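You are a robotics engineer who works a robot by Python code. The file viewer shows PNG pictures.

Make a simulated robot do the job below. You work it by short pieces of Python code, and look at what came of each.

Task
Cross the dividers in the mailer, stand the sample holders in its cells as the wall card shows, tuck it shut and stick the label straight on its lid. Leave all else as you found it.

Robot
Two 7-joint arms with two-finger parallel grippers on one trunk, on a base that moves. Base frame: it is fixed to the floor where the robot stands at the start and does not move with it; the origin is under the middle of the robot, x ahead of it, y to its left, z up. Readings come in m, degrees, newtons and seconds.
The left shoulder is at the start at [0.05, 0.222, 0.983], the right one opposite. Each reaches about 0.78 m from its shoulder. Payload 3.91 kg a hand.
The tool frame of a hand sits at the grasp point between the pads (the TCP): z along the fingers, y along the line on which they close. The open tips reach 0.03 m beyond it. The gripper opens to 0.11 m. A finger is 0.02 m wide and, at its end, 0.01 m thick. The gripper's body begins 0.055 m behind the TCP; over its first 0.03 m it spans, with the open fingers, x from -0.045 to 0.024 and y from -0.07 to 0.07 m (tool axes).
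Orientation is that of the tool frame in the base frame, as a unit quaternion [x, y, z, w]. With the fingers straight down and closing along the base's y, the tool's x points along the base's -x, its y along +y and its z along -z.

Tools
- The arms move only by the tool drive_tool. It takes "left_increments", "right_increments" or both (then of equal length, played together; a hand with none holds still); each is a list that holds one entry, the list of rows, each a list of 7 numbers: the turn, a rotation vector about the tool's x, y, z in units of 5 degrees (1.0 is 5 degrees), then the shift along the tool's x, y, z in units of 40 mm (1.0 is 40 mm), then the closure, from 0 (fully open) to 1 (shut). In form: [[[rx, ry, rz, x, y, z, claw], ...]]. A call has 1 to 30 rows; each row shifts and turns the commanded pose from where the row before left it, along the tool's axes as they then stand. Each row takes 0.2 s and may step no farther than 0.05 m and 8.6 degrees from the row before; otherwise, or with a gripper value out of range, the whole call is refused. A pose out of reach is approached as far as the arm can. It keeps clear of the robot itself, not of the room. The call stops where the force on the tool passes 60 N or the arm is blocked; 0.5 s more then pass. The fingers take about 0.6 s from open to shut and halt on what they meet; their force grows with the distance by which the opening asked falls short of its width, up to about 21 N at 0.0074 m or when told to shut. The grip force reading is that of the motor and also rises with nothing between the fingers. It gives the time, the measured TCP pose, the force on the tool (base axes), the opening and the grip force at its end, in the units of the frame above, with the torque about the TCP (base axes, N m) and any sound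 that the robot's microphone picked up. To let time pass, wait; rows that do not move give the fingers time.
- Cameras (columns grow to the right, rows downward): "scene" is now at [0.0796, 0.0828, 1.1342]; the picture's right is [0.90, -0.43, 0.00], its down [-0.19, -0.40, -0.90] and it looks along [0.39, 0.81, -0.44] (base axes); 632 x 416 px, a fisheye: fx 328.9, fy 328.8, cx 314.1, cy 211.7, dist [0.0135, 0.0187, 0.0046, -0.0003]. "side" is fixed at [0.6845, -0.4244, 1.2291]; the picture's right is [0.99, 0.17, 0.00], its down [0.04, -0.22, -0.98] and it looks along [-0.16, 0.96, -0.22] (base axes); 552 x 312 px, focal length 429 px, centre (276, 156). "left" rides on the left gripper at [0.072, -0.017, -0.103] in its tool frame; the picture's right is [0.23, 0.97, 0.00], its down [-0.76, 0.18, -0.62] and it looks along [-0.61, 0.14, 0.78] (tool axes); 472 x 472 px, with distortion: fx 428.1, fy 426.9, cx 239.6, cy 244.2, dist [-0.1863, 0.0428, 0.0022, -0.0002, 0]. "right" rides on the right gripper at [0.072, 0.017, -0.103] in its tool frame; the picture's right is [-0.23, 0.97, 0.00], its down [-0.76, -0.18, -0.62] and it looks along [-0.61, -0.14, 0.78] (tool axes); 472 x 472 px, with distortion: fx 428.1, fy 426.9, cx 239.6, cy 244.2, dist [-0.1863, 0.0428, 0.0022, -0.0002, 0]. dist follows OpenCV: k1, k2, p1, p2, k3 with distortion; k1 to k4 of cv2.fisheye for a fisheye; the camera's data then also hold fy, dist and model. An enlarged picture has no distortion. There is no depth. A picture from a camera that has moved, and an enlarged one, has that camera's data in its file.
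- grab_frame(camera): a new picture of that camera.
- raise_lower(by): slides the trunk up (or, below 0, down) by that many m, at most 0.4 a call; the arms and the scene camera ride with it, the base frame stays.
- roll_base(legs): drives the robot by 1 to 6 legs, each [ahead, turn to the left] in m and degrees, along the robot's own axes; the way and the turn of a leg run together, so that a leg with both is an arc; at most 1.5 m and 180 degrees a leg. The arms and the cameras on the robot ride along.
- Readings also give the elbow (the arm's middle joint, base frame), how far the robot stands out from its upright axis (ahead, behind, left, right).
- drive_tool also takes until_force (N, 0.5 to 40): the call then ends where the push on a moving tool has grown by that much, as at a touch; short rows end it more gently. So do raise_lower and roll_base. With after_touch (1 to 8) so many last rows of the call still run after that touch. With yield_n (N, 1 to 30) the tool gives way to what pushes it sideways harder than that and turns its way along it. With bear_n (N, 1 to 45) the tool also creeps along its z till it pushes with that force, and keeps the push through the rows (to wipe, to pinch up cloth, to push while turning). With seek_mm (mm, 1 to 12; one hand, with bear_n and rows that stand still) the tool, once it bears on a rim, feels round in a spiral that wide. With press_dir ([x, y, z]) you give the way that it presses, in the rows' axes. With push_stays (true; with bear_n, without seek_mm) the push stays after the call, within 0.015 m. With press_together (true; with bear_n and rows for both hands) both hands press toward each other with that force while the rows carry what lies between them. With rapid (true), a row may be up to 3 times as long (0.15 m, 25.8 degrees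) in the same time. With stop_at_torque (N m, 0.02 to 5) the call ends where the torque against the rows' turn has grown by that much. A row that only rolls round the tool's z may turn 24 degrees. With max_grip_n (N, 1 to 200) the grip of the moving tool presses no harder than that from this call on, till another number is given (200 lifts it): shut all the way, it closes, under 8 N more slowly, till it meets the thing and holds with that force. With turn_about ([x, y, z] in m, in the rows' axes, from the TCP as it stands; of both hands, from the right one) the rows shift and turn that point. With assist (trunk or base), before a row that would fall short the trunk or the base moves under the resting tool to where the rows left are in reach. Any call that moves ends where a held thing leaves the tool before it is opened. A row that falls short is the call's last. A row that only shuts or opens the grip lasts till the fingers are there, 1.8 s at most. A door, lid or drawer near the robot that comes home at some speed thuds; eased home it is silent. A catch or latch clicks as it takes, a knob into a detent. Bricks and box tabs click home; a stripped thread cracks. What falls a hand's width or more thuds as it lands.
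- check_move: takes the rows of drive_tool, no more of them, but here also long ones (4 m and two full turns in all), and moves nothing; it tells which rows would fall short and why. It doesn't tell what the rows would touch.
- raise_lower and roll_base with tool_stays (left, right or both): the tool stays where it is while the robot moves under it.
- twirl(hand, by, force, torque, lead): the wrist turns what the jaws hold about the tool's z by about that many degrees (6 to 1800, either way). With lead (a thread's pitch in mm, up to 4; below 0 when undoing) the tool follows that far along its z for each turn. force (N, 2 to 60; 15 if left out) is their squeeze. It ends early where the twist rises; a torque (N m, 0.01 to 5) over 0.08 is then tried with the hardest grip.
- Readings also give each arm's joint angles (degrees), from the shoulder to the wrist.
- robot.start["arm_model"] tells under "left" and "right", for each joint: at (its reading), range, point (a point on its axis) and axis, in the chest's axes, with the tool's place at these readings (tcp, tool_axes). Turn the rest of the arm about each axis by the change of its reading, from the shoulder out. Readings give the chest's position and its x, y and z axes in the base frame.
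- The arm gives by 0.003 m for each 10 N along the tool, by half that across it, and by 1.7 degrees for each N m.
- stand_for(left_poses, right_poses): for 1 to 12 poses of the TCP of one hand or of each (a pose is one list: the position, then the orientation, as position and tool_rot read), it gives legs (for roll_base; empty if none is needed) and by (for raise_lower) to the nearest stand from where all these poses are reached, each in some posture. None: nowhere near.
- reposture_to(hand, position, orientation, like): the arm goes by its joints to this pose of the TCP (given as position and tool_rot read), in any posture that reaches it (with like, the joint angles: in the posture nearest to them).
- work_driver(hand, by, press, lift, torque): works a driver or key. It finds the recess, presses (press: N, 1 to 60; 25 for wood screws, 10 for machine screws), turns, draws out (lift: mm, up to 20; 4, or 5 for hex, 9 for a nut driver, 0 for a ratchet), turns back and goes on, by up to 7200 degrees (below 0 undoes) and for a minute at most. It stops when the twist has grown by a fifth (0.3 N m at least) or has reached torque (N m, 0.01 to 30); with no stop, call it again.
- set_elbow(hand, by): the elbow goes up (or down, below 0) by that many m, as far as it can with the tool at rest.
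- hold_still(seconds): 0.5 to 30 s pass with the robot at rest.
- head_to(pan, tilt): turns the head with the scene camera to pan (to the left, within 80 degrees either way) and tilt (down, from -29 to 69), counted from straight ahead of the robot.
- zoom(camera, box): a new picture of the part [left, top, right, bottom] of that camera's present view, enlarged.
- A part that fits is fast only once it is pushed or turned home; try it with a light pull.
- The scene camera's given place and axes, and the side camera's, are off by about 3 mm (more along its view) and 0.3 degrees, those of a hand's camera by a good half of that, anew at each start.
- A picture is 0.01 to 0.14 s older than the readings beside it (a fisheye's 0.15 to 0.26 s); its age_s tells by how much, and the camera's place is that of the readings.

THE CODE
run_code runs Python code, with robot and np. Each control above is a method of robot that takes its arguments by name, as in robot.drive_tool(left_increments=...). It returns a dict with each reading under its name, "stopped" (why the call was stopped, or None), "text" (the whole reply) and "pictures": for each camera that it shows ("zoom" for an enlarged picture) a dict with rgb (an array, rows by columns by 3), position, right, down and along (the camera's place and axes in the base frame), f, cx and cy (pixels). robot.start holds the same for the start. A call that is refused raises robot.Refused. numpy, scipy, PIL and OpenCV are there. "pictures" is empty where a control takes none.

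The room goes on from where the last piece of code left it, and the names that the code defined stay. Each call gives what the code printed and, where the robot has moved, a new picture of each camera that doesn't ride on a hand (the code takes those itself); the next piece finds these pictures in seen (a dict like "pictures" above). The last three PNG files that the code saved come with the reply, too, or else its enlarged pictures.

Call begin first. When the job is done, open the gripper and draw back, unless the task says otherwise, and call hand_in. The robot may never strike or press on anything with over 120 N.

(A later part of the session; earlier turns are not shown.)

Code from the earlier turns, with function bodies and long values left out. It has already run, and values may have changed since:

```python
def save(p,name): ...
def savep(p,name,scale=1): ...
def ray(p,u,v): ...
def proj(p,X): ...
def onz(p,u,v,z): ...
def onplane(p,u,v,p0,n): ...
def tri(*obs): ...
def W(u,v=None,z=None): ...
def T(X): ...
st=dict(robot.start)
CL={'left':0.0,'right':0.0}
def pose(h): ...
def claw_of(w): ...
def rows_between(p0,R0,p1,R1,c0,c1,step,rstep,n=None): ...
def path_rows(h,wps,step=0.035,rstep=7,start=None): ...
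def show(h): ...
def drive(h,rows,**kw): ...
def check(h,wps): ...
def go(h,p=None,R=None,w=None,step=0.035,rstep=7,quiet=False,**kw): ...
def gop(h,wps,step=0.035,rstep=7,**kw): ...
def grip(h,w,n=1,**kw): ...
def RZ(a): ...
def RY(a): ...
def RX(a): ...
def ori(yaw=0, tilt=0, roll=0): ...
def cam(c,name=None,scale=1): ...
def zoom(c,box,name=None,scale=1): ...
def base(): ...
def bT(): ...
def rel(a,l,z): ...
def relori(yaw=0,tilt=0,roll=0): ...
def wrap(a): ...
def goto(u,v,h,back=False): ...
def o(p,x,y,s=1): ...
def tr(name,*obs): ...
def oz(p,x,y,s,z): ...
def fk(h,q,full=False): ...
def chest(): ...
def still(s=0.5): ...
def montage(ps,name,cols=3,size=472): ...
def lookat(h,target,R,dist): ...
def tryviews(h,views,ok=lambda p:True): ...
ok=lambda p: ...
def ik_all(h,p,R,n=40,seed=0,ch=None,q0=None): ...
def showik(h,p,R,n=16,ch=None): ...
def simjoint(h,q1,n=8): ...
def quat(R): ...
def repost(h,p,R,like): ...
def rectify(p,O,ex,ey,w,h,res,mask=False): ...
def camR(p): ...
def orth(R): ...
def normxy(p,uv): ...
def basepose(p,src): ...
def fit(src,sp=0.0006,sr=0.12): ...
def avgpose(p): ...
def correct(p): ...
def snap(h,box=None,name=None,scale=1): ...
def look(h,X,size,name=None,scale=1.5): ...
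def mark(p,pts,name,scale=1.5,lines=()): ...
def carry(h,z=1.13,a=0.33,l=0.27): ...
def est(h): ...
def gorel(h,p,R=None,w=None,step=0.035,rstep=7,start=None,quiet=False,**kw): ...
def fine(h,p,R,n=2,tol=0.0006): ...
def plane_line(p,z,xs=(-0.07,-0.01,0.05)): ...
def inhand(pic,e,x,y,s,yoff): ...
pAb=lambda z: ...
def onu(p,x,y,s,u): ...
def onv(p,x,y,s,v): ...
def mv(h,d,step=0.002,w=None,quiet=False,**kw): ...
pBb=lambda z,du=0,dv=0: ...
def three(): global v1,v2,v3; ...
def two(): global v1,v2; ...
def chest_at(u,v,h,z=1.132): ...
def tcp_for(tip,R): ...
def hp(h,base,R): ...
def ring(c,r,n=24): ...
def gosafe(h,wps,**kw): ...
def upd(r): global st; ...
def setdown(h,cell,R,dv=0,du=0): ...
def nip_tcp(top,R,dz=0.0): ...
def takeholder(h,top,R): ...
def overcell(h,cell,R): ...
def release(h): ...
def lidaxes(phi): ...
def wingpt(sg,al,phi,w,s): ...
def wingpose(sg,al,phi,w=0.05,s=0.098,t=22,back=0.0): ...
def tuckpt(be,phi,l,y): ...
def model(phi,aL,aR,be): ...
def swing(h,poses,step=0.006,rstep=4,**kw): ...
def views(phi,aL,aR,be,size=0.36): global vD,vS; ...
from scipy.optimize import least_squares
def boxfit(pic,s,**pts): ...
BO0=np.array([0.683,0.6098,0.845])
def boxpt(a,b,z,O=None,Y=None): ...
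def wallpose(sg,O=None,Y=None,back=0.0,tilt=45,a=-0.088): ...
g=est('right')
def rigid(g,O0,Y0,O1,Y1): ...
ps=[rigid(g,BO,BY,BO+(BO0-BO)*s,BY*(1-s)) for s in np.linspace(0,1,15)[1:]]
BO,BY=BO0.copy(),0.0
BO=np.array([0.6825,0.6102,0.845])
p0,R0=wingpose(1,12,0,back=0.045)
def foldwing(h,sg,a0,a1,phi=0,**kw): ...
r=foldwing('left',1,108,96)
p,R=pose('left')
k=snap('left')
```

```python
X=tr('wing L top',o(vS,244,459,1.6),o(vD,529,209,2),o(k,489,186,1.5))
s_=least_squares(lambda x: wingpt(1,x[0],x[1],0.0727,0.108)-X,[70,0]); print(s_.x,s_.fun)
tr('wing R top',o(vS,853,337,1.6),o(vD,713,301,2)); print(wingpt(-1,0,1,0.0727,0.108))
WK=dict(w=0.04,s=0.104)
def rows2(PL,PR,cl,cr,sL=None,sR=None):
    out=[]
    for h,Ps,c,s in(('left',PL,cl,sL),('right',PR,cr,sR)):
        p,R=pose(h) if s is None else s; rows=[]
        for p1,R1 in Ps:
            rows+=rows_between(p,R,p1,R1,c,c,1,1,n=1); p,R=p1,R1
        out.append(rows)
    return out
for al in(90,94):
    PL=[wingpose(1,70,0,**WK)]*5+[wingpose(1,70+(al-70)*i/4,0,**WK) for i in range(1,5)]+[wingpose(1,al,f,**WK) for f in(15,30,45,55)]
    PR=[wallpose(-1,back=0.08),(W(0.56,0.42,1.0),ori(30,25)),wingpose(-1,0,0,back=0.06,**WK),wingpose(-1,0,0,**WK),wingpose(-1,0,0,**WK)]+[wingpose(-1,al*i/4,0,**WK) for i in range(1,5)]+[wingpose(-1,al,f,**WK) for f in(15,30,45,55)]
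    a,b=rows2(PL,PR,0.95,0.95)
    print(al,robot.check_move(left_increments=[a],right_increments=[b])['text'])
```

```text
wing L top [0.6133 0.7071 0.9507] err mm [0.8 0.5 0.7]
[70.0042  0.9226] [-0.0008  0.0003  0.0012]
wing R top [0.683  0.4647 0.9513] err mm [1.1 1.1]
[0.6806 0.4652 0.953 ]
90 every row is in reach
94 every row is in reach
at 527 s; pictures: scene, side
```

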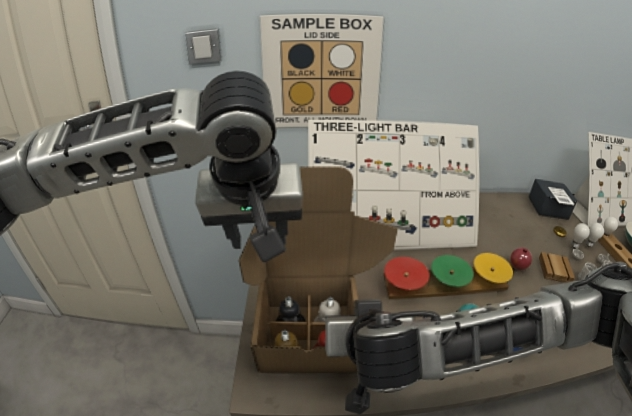

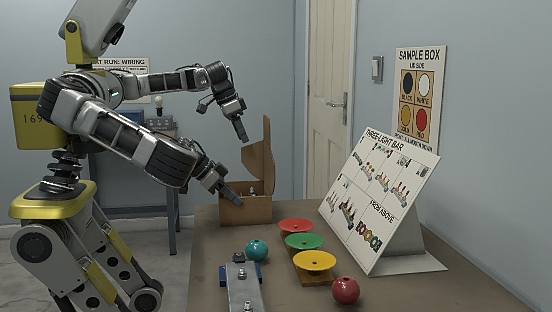

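```python
gosafe('left',[(*wingpose(1,70,0.8,back=0.04,**WK),claw_of(0.026))],step=0.015,rstep=5)
gorel('left',*wingpose(1,70,0.8,**WK),step=0.01,until_force=2)
fine('left',*wingpose(1,70,0.8,**WK),1,0.001)
grip('left',0.008,2); grip('left',0.0012,3); still(); print(T(st['left_mean force']))
grip('right',0.014,2); grip('right',0.024,2)
mv('right',(0,0,0.045),step=0.01)
gosafe('right',[(W(0.55,0.45,0.95),ori(15,35)),(W(0.58,0.42,1.02),ori(55,25),claw_of(0.028)),wingpose(-1,0,0.5,back=0.05,**WK)],step=0.025,rstep=6)
fine('right',*wingpose(-1,0,0.5,back=0.04,**WK),1,0.001)
k=snap('right'); mark(k,[],'c.png',1.5,model(0.5,70,0,0))
views(0.5,70,0,0)
```

```text
left T [0.6172 0.7055 1.0122] zT [ 0.364 -0.131 -0.922] yT [0.343 0.939 0.002] w 0.0261 gf 0.1 F(T) [-1.   0.1 -0.8] q [ 92.  39. -82. 111.  76. -84.  53.]
left T [0.6325 0.7008 0.9757] zT [ 0.364 -0.131 -0.922] yT [0.343 0.939 0.002] w 0.0261 gf 0.1 F(T) [ 0.1 -1.1  0.3] q [ 88.  37. -84. 108.  72. -81.  52.]
fine err mm [ 0.2  1.2 -0.2] deg [ 0.14 -0.45 -0.09]
left T [0.6325 0.6987 0.9768] zT [ 0.358 -0.131 -0.925] yT [ 0.341  0.94  -0.001] w 0.0081 gf 0.1 F(T) [-0.2 -0.   0.9] q [ 88.  37. -84. 108.  72. -81.  52.]
left T [0.6328 0.6991 0.9764] zT [ 0.358 -0.128 -0.925] yT [0.339 0.941 0.001] w 0.0019 gf 21.2 F(T) [-0.4  1.3 -0.2] q [ 88.  37. -84. 108.  72. -81.  52.]
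[ 0.4277  1.3651 -0.23  ]
right T [0.5742 0.5313 0.8501] zT [ 0.709 -0.003 -0.705] yT [ 0.002  1.    -0.002] w 0.0141 gf 0.1 F(T) [ 0.2 -0.5  0.4] q [ 65.  31. -97. 122.  16. -88.  95.]
right T [0.5742 0.5314 0.8501] zT [ 0.709 -0.003 -0.705] yT [ 0.002  1.    -0.002] w 0.0239 gf 0.0 F(T) [ 0.9  0.2 -0.1] q [ 65.  31. -97. 122.  16. -88.  95.]
right T [0.5747 0.5292 0.8955] zT [ 0.709 -0.003 -0.705] yT [ 0.002  1.    -0.002] w 0.0239 gf 0.1 F(T) [ 0.5 -0.2 -0.1] q [ 69.  32. -92. 126.  22. -93.  93.]
right T [0.6783 0.469  1.0221] zT [ 0.003  0.374 -0.927] yT [-1.    -0.002 -0.004] w 0.0282 gf 0.0 F(T) [ 0.1 -0.1 -0.6] q [ 89.  34. -76.  76. 102. -88. -48.]
fine err mm [-1.5 -0.9  0.4] deg [ 0.07  0.28 -0.  ]
at 543 s; pictures: scene, side, c.png, a.png, b.png
```

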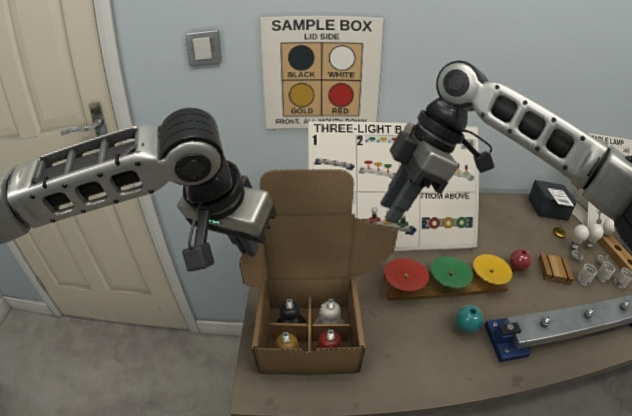

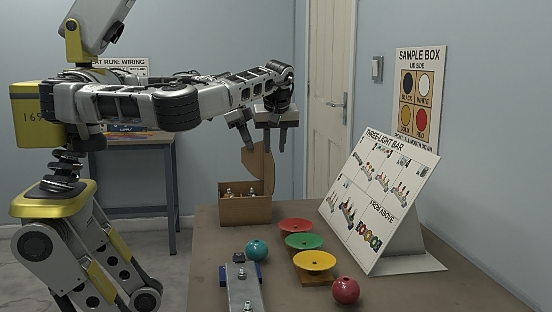

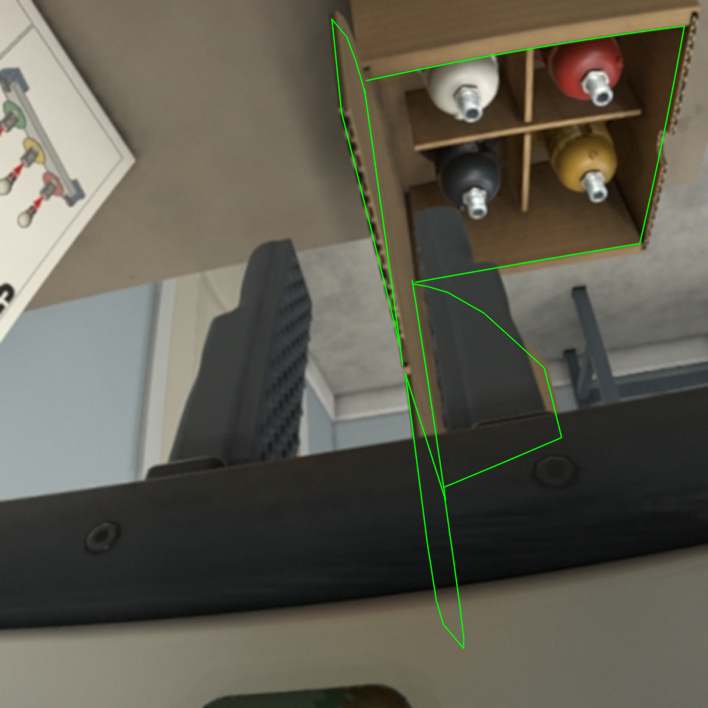

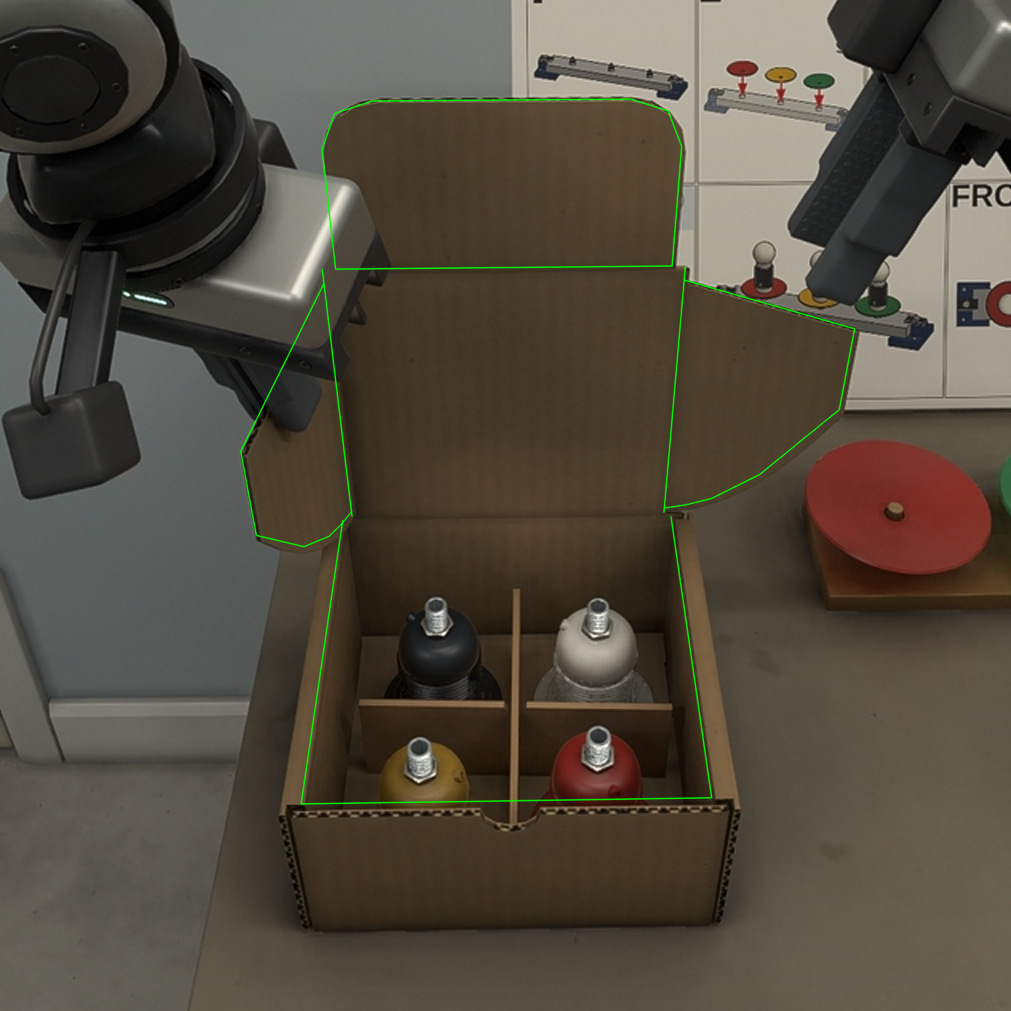

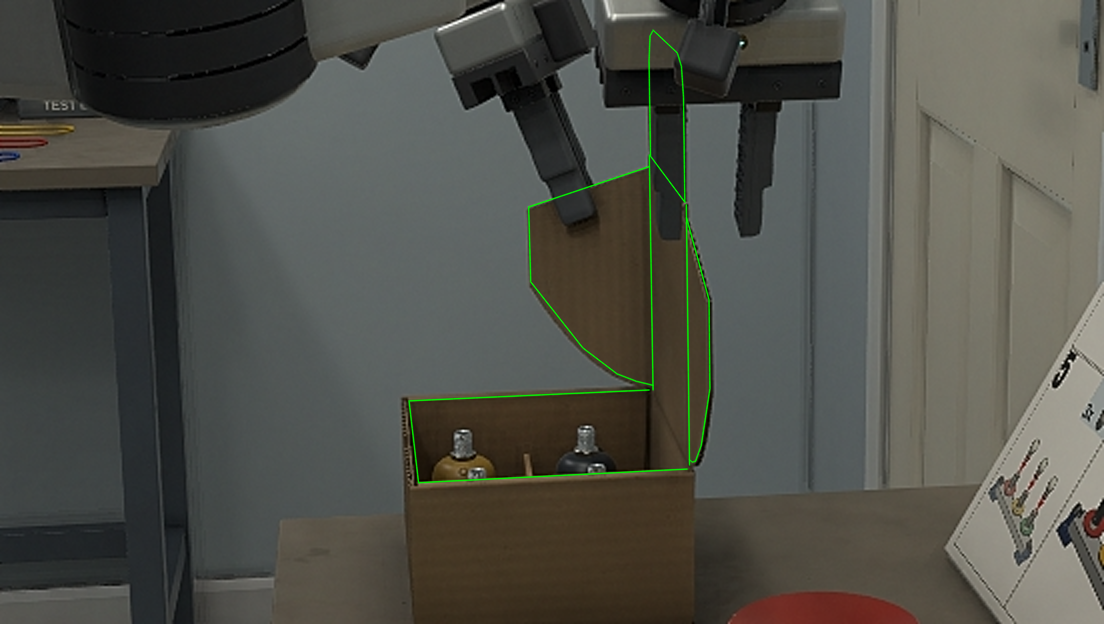

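```python
grip('left',0.0,2,max_grip_n=7)
gorel('right',*wingpose(-1,0,0.5,**WK),step=0.01,until_force=2)
fine('right',*wingpose(-1,0,0.5,**WK),1,0.001)
grip('right',0.007,2); grip('right',0.0,4,max_grip_n=7); still()
def swing2(PL,PR,**kw):
    a,b=rows2(PL,PR,CL['left'],CL['right'],est('left'),est('right'))
    r=upd(robot.drive_tool(left_increments=[a],right_increments=[b],**kw)); still()
    for h in('left','right'):
        show(h); print('   F',T(st[h+'_mean force']).round(2),'Tq',T(st[h+'_torque']).round(3))
    return r
def both(aL0,aL1,aR0,aR1,f0,f1,n):
    S=np.linspace(0,1,n+1)[1:]
    return swing2([wingpose(1,aL0+(aL1-aL0)*s,f0+(f1-f0)*s,**WK) for s in S],[wingpose(-1,aR0+(aR1-aR0)*s,f0+(f1-f0)*s,**WK) for s in S],until_force=10)
r=both(70,74,0,40,0.5,0.5,14)
if not r['stopped']: r=both(74,84,40,84,0.5,0.5,15)
views(0.5,84,84,0)
```

```text
left T [0.6333 0.6982 0.9767] zT [ 0.357 -0.126 -0.925] yT [0.339 0.941 0.003] w 0.0025 gf 7.4 F(T) [ 0.1 -0.3 -0.5] q [ 88.  37. -85. 108.  72. -80.  52.]
right T [0.6816 0.4893 0.9777] zT [ 0.007  0.379 -0.925] yT [-1.    -0.    -0.007] w 0.0282 gf 0.0 F(T) [-0.4  1.  -0.5] q [ 85.  33. -79.  77. 100. -82. -48.]
fine err mm [-0.3  1.7 -0.1] deg [-0.23 -0.04  0.05]
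right T [0.6816 0.4849 0.9771] zT [ 0.007  0.379 -0.925] yT [-1.    -0.    -0.007] w 0.006 gf 0.1 F(T) [ 0.2 -0.1  0.5] q [ 85.  33. -79.  77. 100. -82. -48.]
right T [0.6815 0.4849 0.9771] zT [ 0.008  0.38  -0.925] yT [-1.    -0.002 -0.01 ] w 0.0025 gf 6.7 F(T) [ 0.3 -0.5  0. ] q [ 85.  33. -79.  77. 100. -82. -48.]
left T [0.6321 0.697  0.9768] zT [ 0.372 -0.099 -0.923] yT [0.274 0.962 0.007] w 0.0025 gf 7.6 F(T) [1.2 2.6 0.2] q [ 88.  36. -86. 108.  70. -82.  58.]
   F [1.21 2.28 0.8 ] Tq [-0.045 -0.101  0.08 ]
right T [0.6481 0.5011 0.9776] zT [ 0.252  0.283 -0.925] yT [-0.762  0.648 -0.009] w 0.0025 gf 7.0 F(T) [-0.1 -1.9 -0.9] q [ 86.  39. -83. 100.  83. -73.  10.]
   F [-0.85 -2.62 -0.79] Tq [-0.145  0.039  0.03 ]
left T [0.6298 0.687  0.9759] zT [ 0.382 -0.045 -0.923] yT [ 0.109  0.994 -0.004] w 0.0025 gf 7.0 F(T) [ 0.5 -0.3  1. ] q [ 88.  32. -86. 107.  68. -85.  70.]
   F [ 0.28 -0.21  0.75] Tq [ 0.032 -0.    -0.05 ]
right T [0.6314 0.5322 0.977 ] zT [ 0.381  0.041 -0.924] yT [-0.11   0.994 -0.002] w 0.0027 gf 7.0 F(T) [ 0.4 -0.4 -0.2] q [ 89.  30. -87. 105.  69. -85.  69.]
   F [-0.12 -0.74  0.11] Tq [-0.048 -0.015  0.03 ]
at 558 s; pictures: scene, side, a.png, b.png
```

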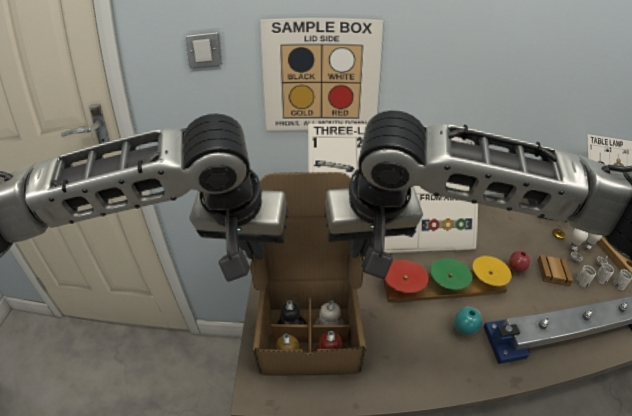

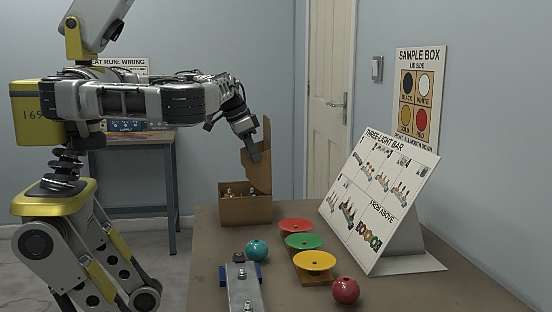

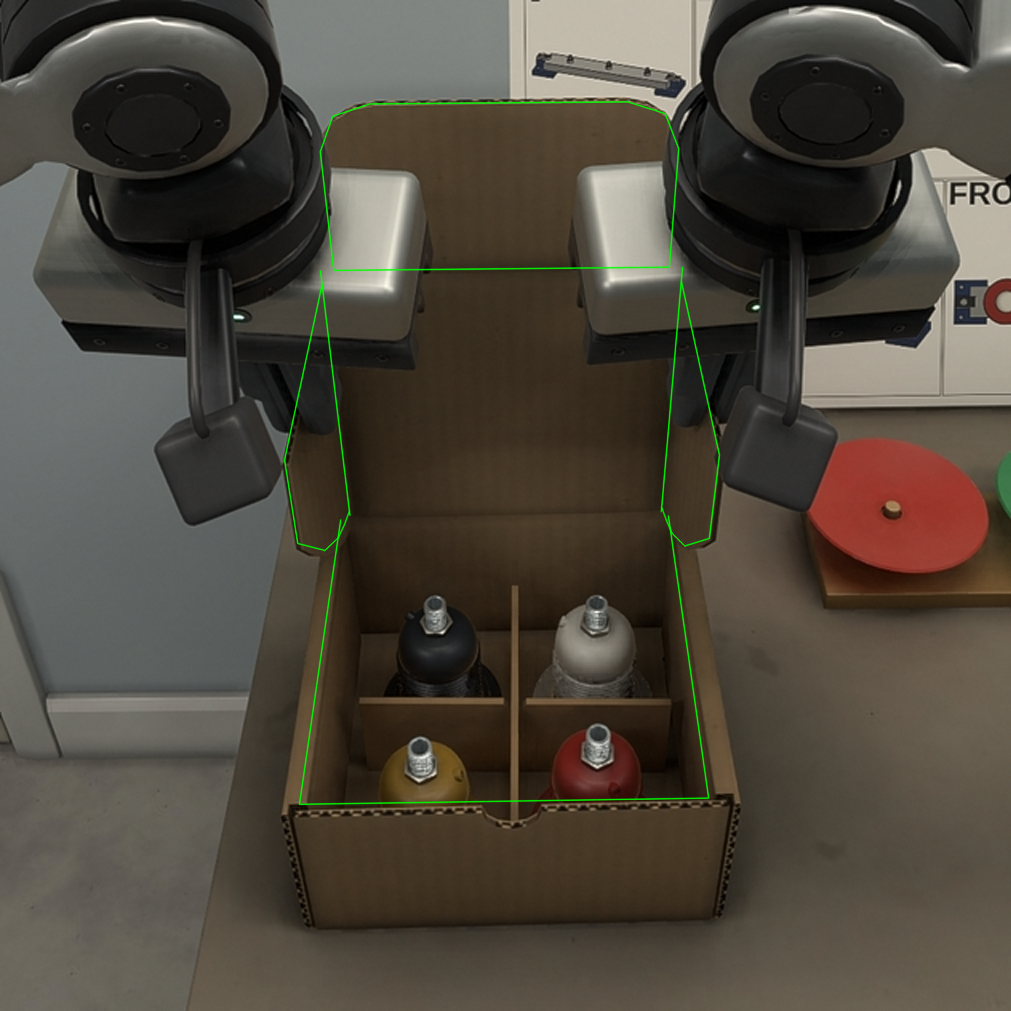

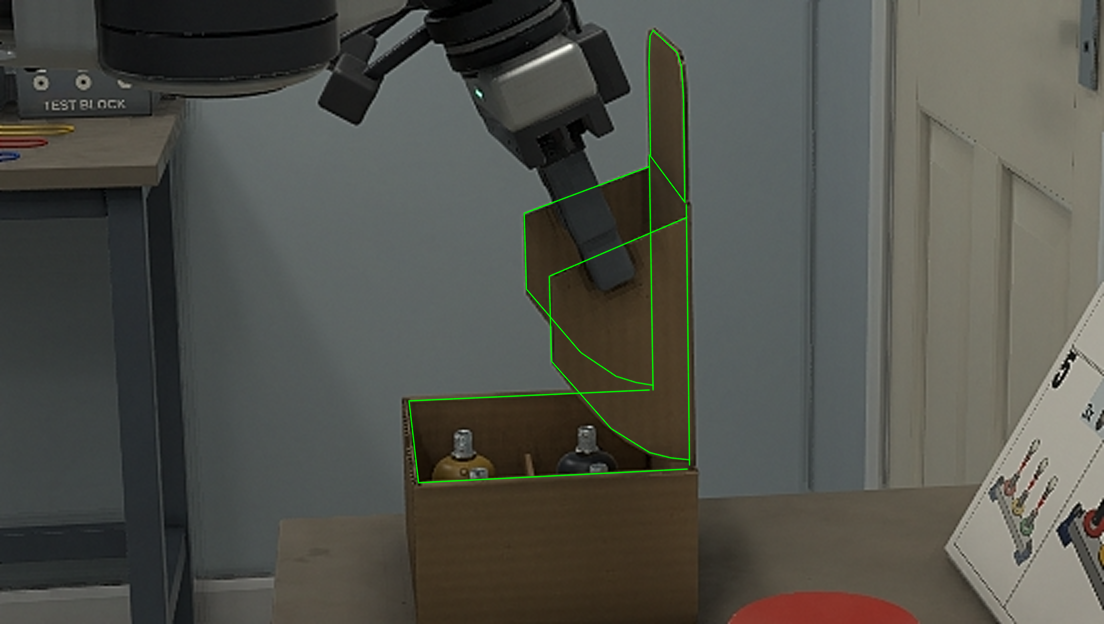

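```python
r=both(84,93,84,93,0.5,0.5,5)
if not r['stopped']: r=both(93,93,93,93,0.5,24,14)
views(24,93,93,0)
a=snap('left'); b=snap('right'); montage([b,a],'c.png',2,600)
```

```text
left T [0.6304 0.6796 0.9762] zT [ 0.381  0.021 -0.924] yT [-0.05   0.999  0.002] w 0.0025 gf 7.1 F(T) [0.1 2.  2. ] q [ 88.  28. -86. 105.  67. -90.  80.]
   F [-0.03  1.2   2.66] Tq [-0.029 -0.022  0.01 ]
right T [0.6299 0.5396 0.9762] zT [ 0.382 -0.022 -0.924] yT [ 0.054  0.999 -0.002] w 0.0027 gf 7.2 F(T) [-0.3 -1.6  0.3] q [ 89.  26. -87. 104.  68. -89.  79.]
   F [-0.32 -1.16  0.04] Tq [-0.016  0.016  0.02 ]
left T [0.5828 0.6795 0.9469] zT [ 0.718  0.016 -0.696] yT [-0.042  0.999 -0.021] w 0.0025 gf 7.2 F(T) [ 1.  -0.5  2.3] q [ 83.  31. -98. 127.  33. -93. 102.]
   F [-0.04  0.04  2.87] Tq [ 0.034 -0.117 -0.04 ]
right T [0.5827 0.5396 0.9466] zT [ 0.718 -0.017 -0.696] yT [0.047 0.999 0.024] w 0.0027 gf 6.7 F(T) [-0.1 -0.1  0. ] q [ 83.  29. -98. 126.  33. -92. 102.]
   F [-0.09  0.03  0.36] Tq [-0.022 -0.003  0.04 ]
at 563 s; pictures: scene, side, a.png, b.png, c.png
```

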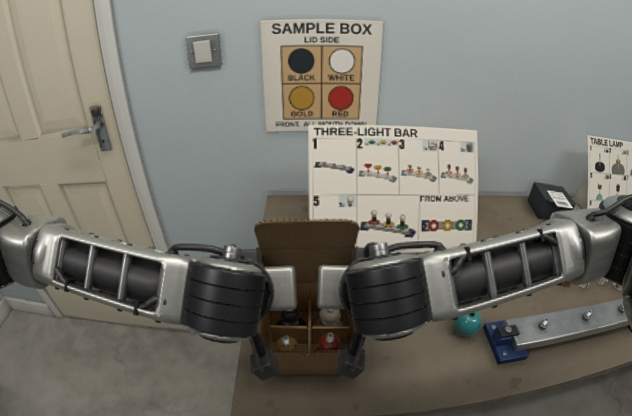

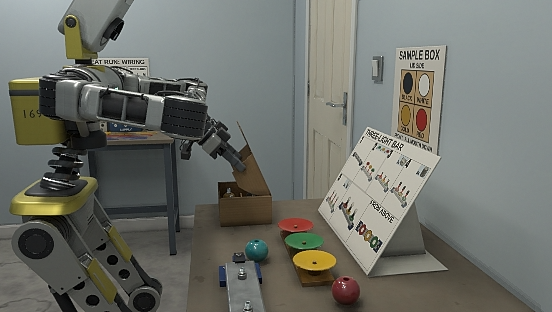

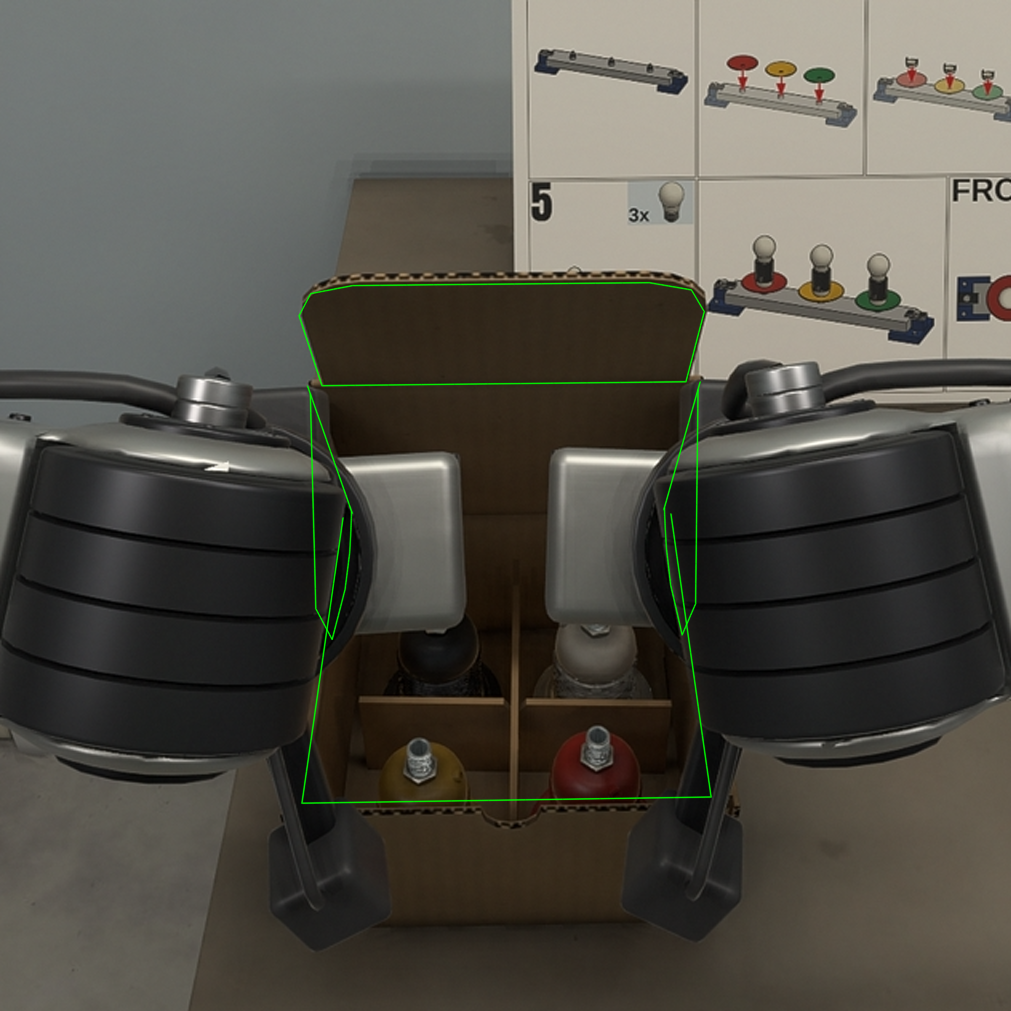

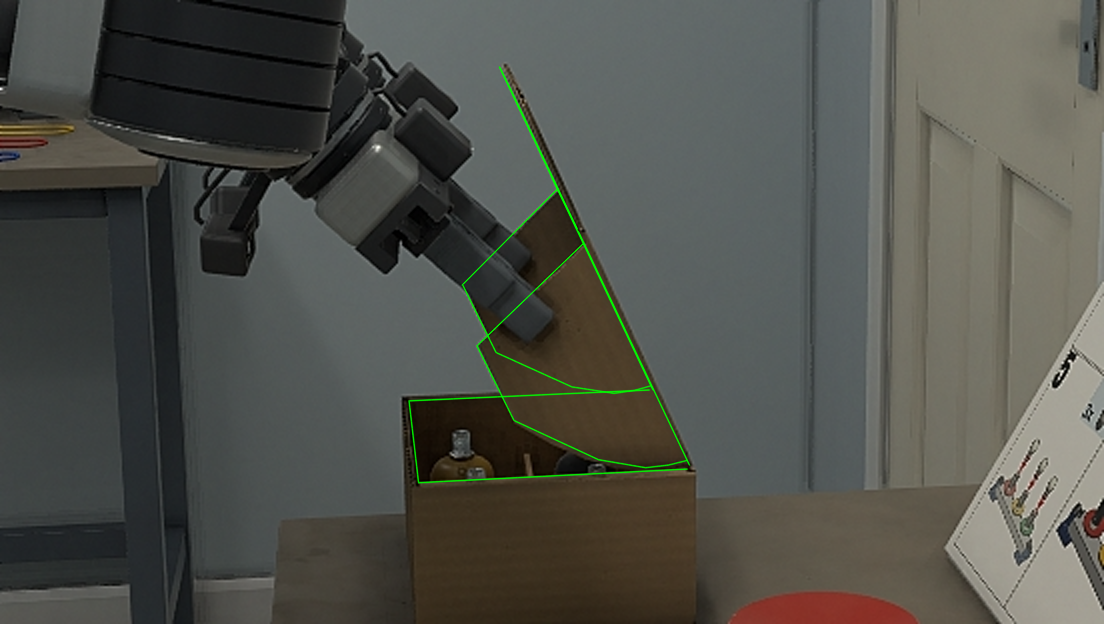

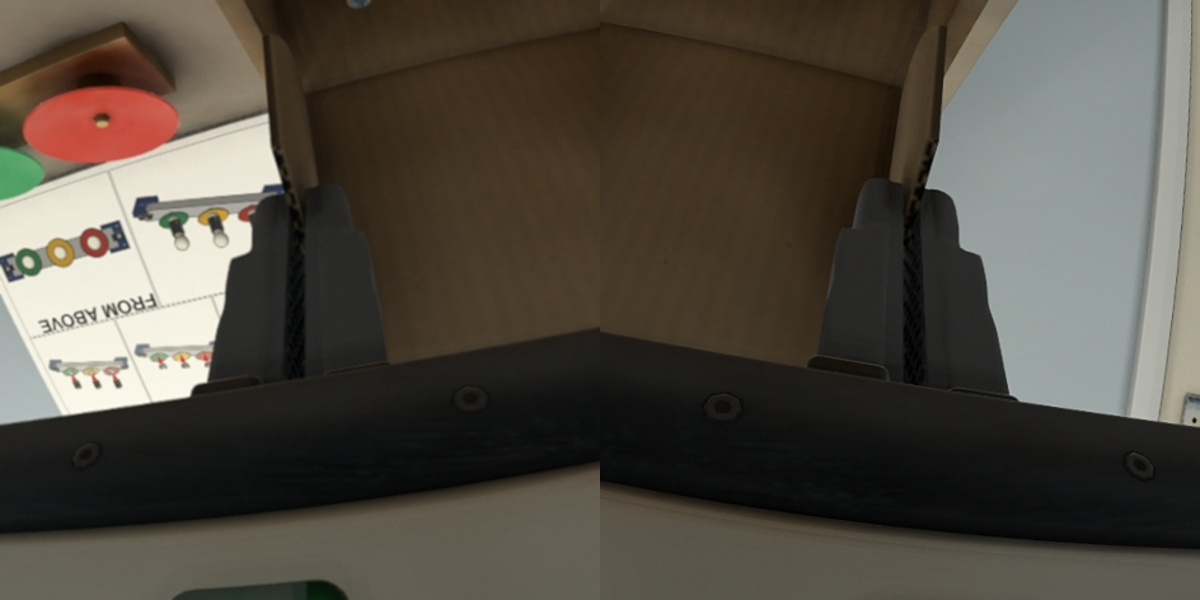

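```python
a,b=rows2([wingpose(1,93,f,**WK) for f in(30,36,42,48,54)],[wingpose(-1,93,f,**WK) for f in(30,36,42,48,54)],1,1)
print(robot.check_move(left_increments=[a],right_increments=[b])['text'])
r=both(93,93,93,93,24,38,9)
if not r['stopped'] and st['left_mean force'][2]<7 and st['right_mean force'][2]<7: r=both(93,92,93,92,38,53,10)
views(53,92,92,0)
a=snap('left'); b=snap('right'); montage([b,a],'c.png',2,600)
```

```text
every row is in reach
left T [0.5609 0.6802 0.9176] zT [ 0.866  0.025 -0.499] yT [-0.046  0.998 -0.03 ] w 0.0025 gf 8.0 F(T) [0.3 0.1 0.8] q [  77.   27. -110.  130.    8. -101.  112.]
   F [1.11 0.87 0.94] Tq [ 0.031 -0.064 -0.01 ]
right T [0.5621 0.5416 0.918 ] zT [ 0.867 -0.013 -0.498] yT [0.035 0.999 0.035] w 0.0027 gf 6.6 F(T) [ 0.4 -1.4  1.8] q [  77.   26. -110.  129.    8. -100.  112.]
   F [ 0.63 -1.69  1.75] Tq [-0.02  -0.152 -0.01 ]
left T [0.547  0.6788 0.884 ] zT [ 0.965  0.009 -0.26 ] yT [-0.018  0.999 -0.033] w 0.0025 gf 7.5 F(T) [ 0.3  0.1 -0.4] q [  69.   24. -121.  125.  -17. -108.  117.]
   F [-0.65  0.64  0.24] Tq [ 0.044 -0.026 -0.03 ]
right T [0.5466 0.5391 0.8831] zT [ 0.965 -0.02  -0.26 ] yT [0.029 0.999 0.032] w 0.0027 gf 7.3 F(T) [ 0.4 -0.3  2.4] q [  71.   21. -122.  124.  -15. -108.  118.]
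   F [ 0.17 -1.28  2.31] Tq [ 0.043 -0.121 -0.03 ]
at 569 s; pictures: scene, side, a.png, b.png, c.png
```

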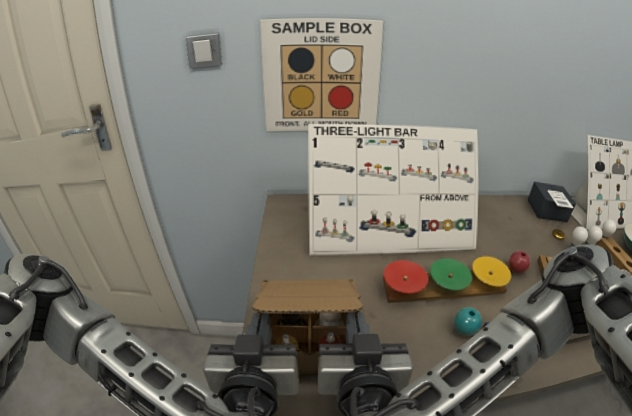

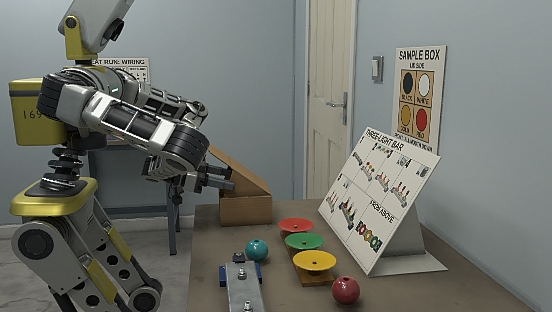

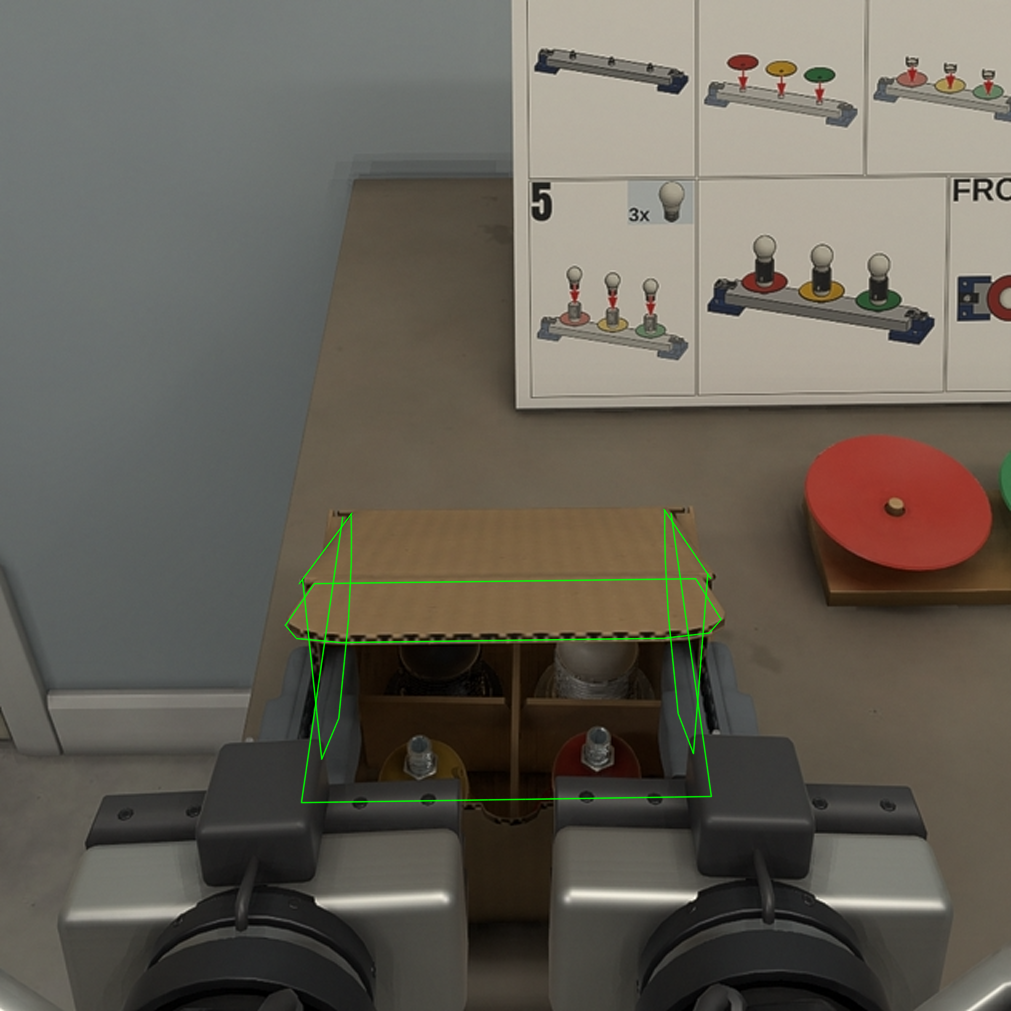

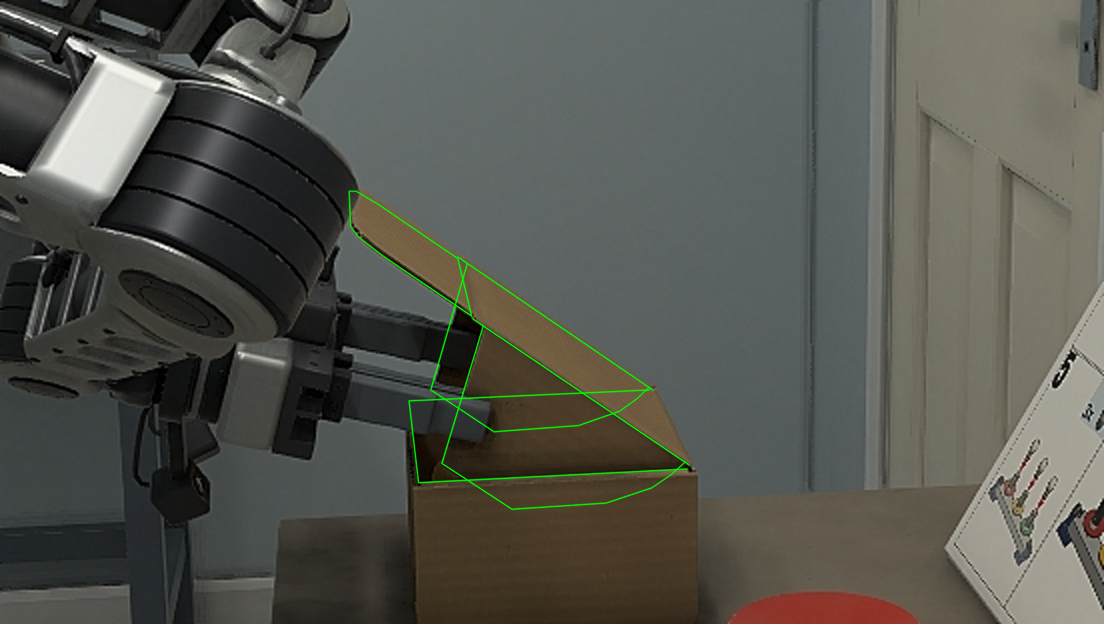

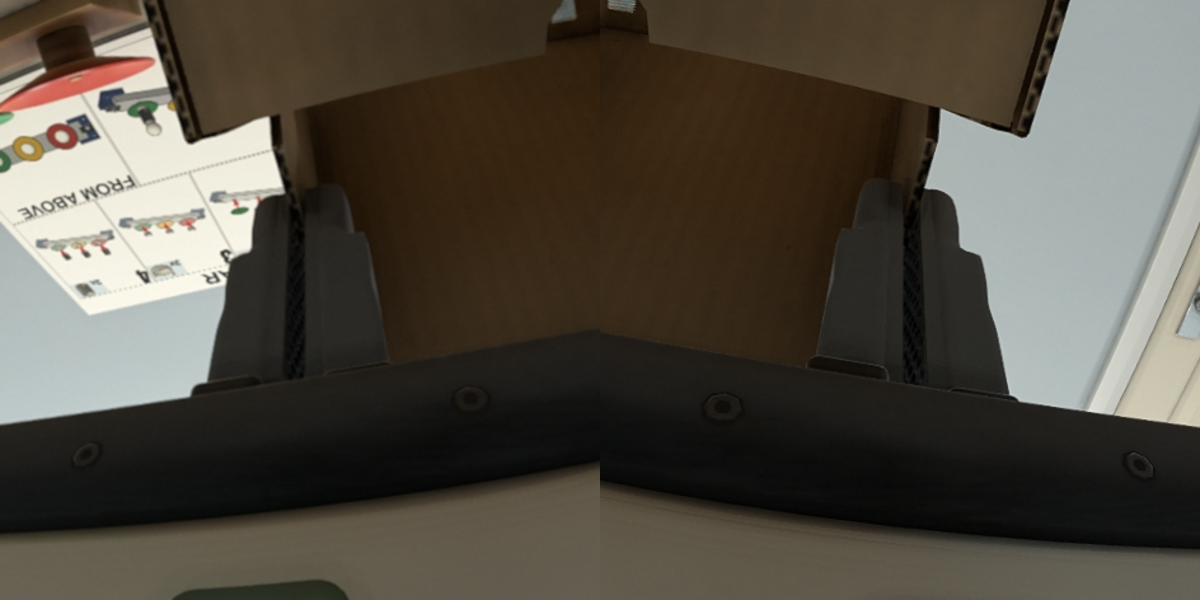

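```python
def grip2(wl,wr,n=2,**kw):
    r=upd(robot.drive_tool(left_increments=[[[0,0,0,0,0,0,claw_of(wl)]]*n],right_increments=[[[0,0,0,0,0,0,claw_of(wr)]]*n],**kw))
    CL['left']=claw_of(wl); CL['right']=claw_of(wr); return r
grip2(0.009,0.009,3); grip2(0.024,0.024,3); still(3)
views(53,92,92,0)
```

```text
at 575 s; pictures: scene, side, a.png, b.png
```

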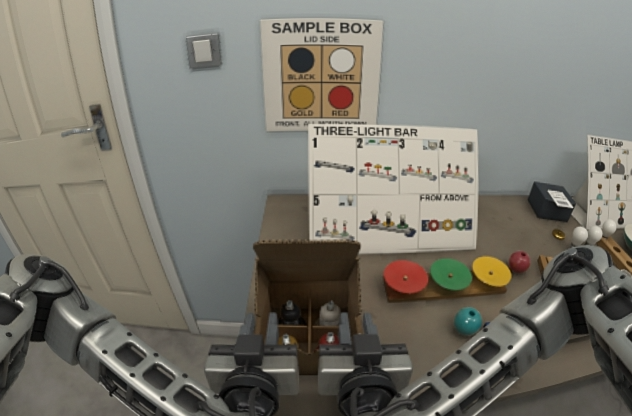

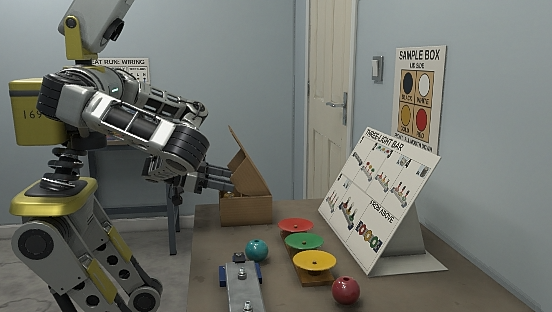

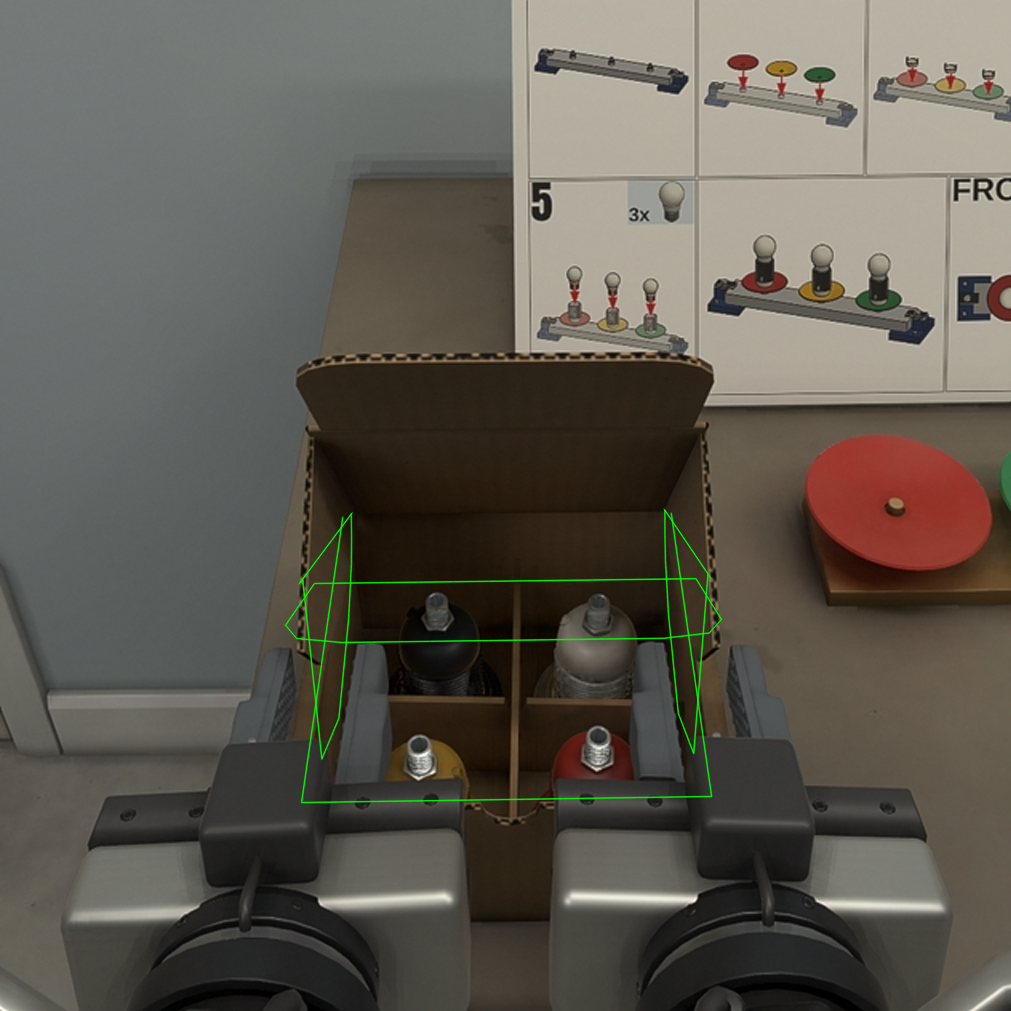

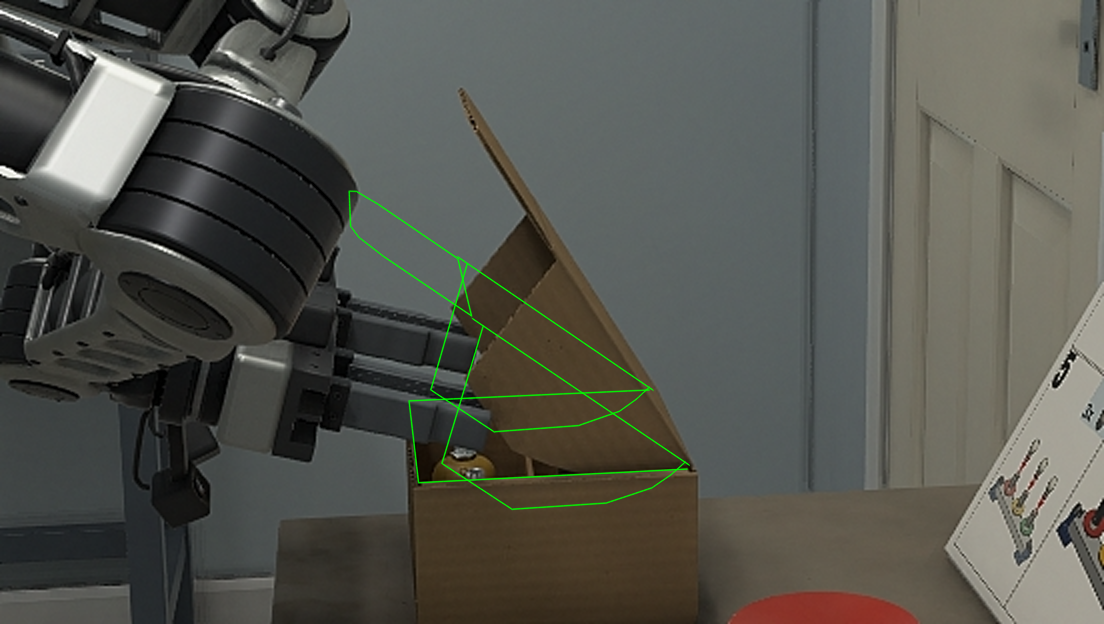

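```python
def tipp(tip,R): return W(tip)-0.03*R[:,2],R
pl_=[tipp((0.535,0.680,0.885),ori(0,62)),tipp((0.50,0.72,0.90),ori(-15,45)),tipp((0.50,0.80,0.95),ori(-40,30))]
pr_=[tipp((0.535,0.539,0.885),ori(0,62)),tipp((0.50,0.50,0.90),ori(15,45)),tipp((0.50,0.42,0.95),ori(40,30))]
print(check('left',pl_)); print(check('right',pr_))
gosafe('left',pl_,step=0.015,rstep=5); gosafe('right',pr_,step=0.015,rstep=5); still()
upd(robot.head_to(pan=0,tilt=45))
views(31,88,88,0,0.28)
```

```text
left hand would fall short: row 4, 5, 6, 7, 8, 9 (row 4: joint 4 at its end (1 is at the shoulder); short by 0.014 m and 5.0 degrees; the last pose is in reach with the trunk moved by -0.05 m; with assist the robot looks for a place from which the rows are in reach)
right hand would fall short: row 4, 5, 6, 7, 8, 9 (row 4: joint 4 at its end (1 is at the shoulder); short by 0.011 m and 4.0 degrees; another posture of the arm reaches the last pose; with assist the robot looks for a place from which the rows are in reach)
Traceback (most recent call last):
  File "code86", line 6, in <module>
    gosafe('left',pl_,step=0.015,rstep=5); gosafe('right',pr_,step=0.015,rstep=5); still()
    ~~~~~~^^^^^^^^^^^^^^^^^^^^^^^^^^^^^^^
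  File "code56", line 4, in gosafe
    if not c.startswith('every'): raise RuntimeError('NOT MOVED: '+c)
                                  ^^^^^^^^^^^^^^^^^^^^^^^^^^^^^^^^^^^
RuntimeError: NOT MOVED: left hand would fall short: row 4, 5, 6, 7, 8, 9 (row 4: joint 4 at its end (1 is at the shoulder); short by 0.014 m and 5.0 degrees; the last pose is in reach with the trunk moved by -0.05 m; with assist the robot looks for a place from which the rows are in reach)
at 575 s; pictures: scene, side
```

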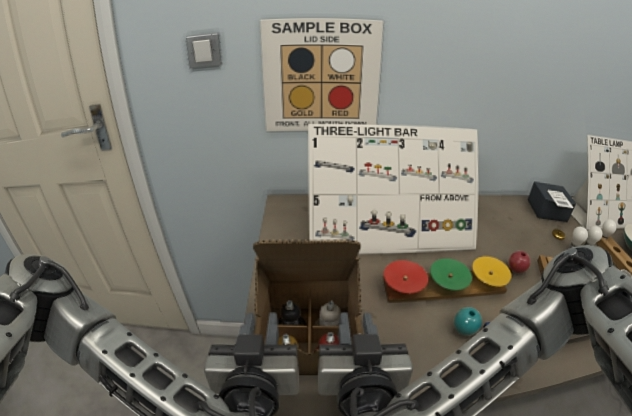

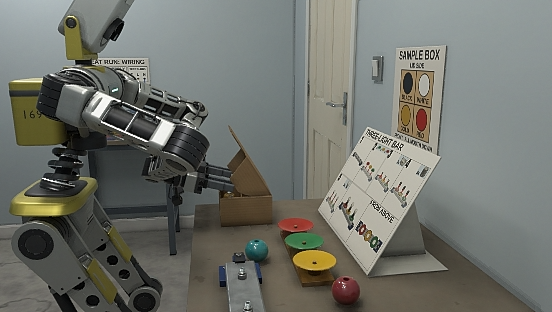

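```python
pl_=[tipp((0.54,0.683,0.885),ori(-8,62)),tipp((0.535,0.72,0.895),ori(-35,48)),tipp((0.54,0.80,0.93),ori(-65,40))]
pr_=[tipp((0.54,0.536,0.885),ori(8,62)),tipp((0.535,0.50,0.895),ori(35,48)),tipp((0.54,0.42,0.93),ori(65,40))]
print(check('left',pl_)); print(check('right',pr_))
gosafe('left',pl_,step=0.015,rstep=5); gosafe('right',pr_,step=0.015,rstep=5); still()
upd(robot.head_to(pan=0,tilt=45))
views(31,88,88,0,0.28)
```

```text
every row is in reach
every row is in reach
  >> left hand out of reach, approached as far as the arm can: row 8 (row 8: joint 4 at its end (1 is at the shoulder); short by 0.008 m and 4.0 degrees)
left T [0.5166 0.7068 0.9033] zT [ 0.787 -0.268 -0.556] yT [0.331 0.943 0.014] w 0.0236 gf 0.0 F(T) [ 0.3 -0.7  0. ] q [  84.   45. -122.  144.   -1.  -78.  101.]
right T [0.5326 0.4033 0.9534] zT [ 0.276  0.581 -0.766] yT [-0.906  0.424 -0.005] w 0.0239 gf 0.1 F(T) [-0.4  0.7  0.7] q [ 111.   77. -121.  126.  104.  -41.  -26.]
at 582 s; pictures: scene, side, a.png, b.png
```

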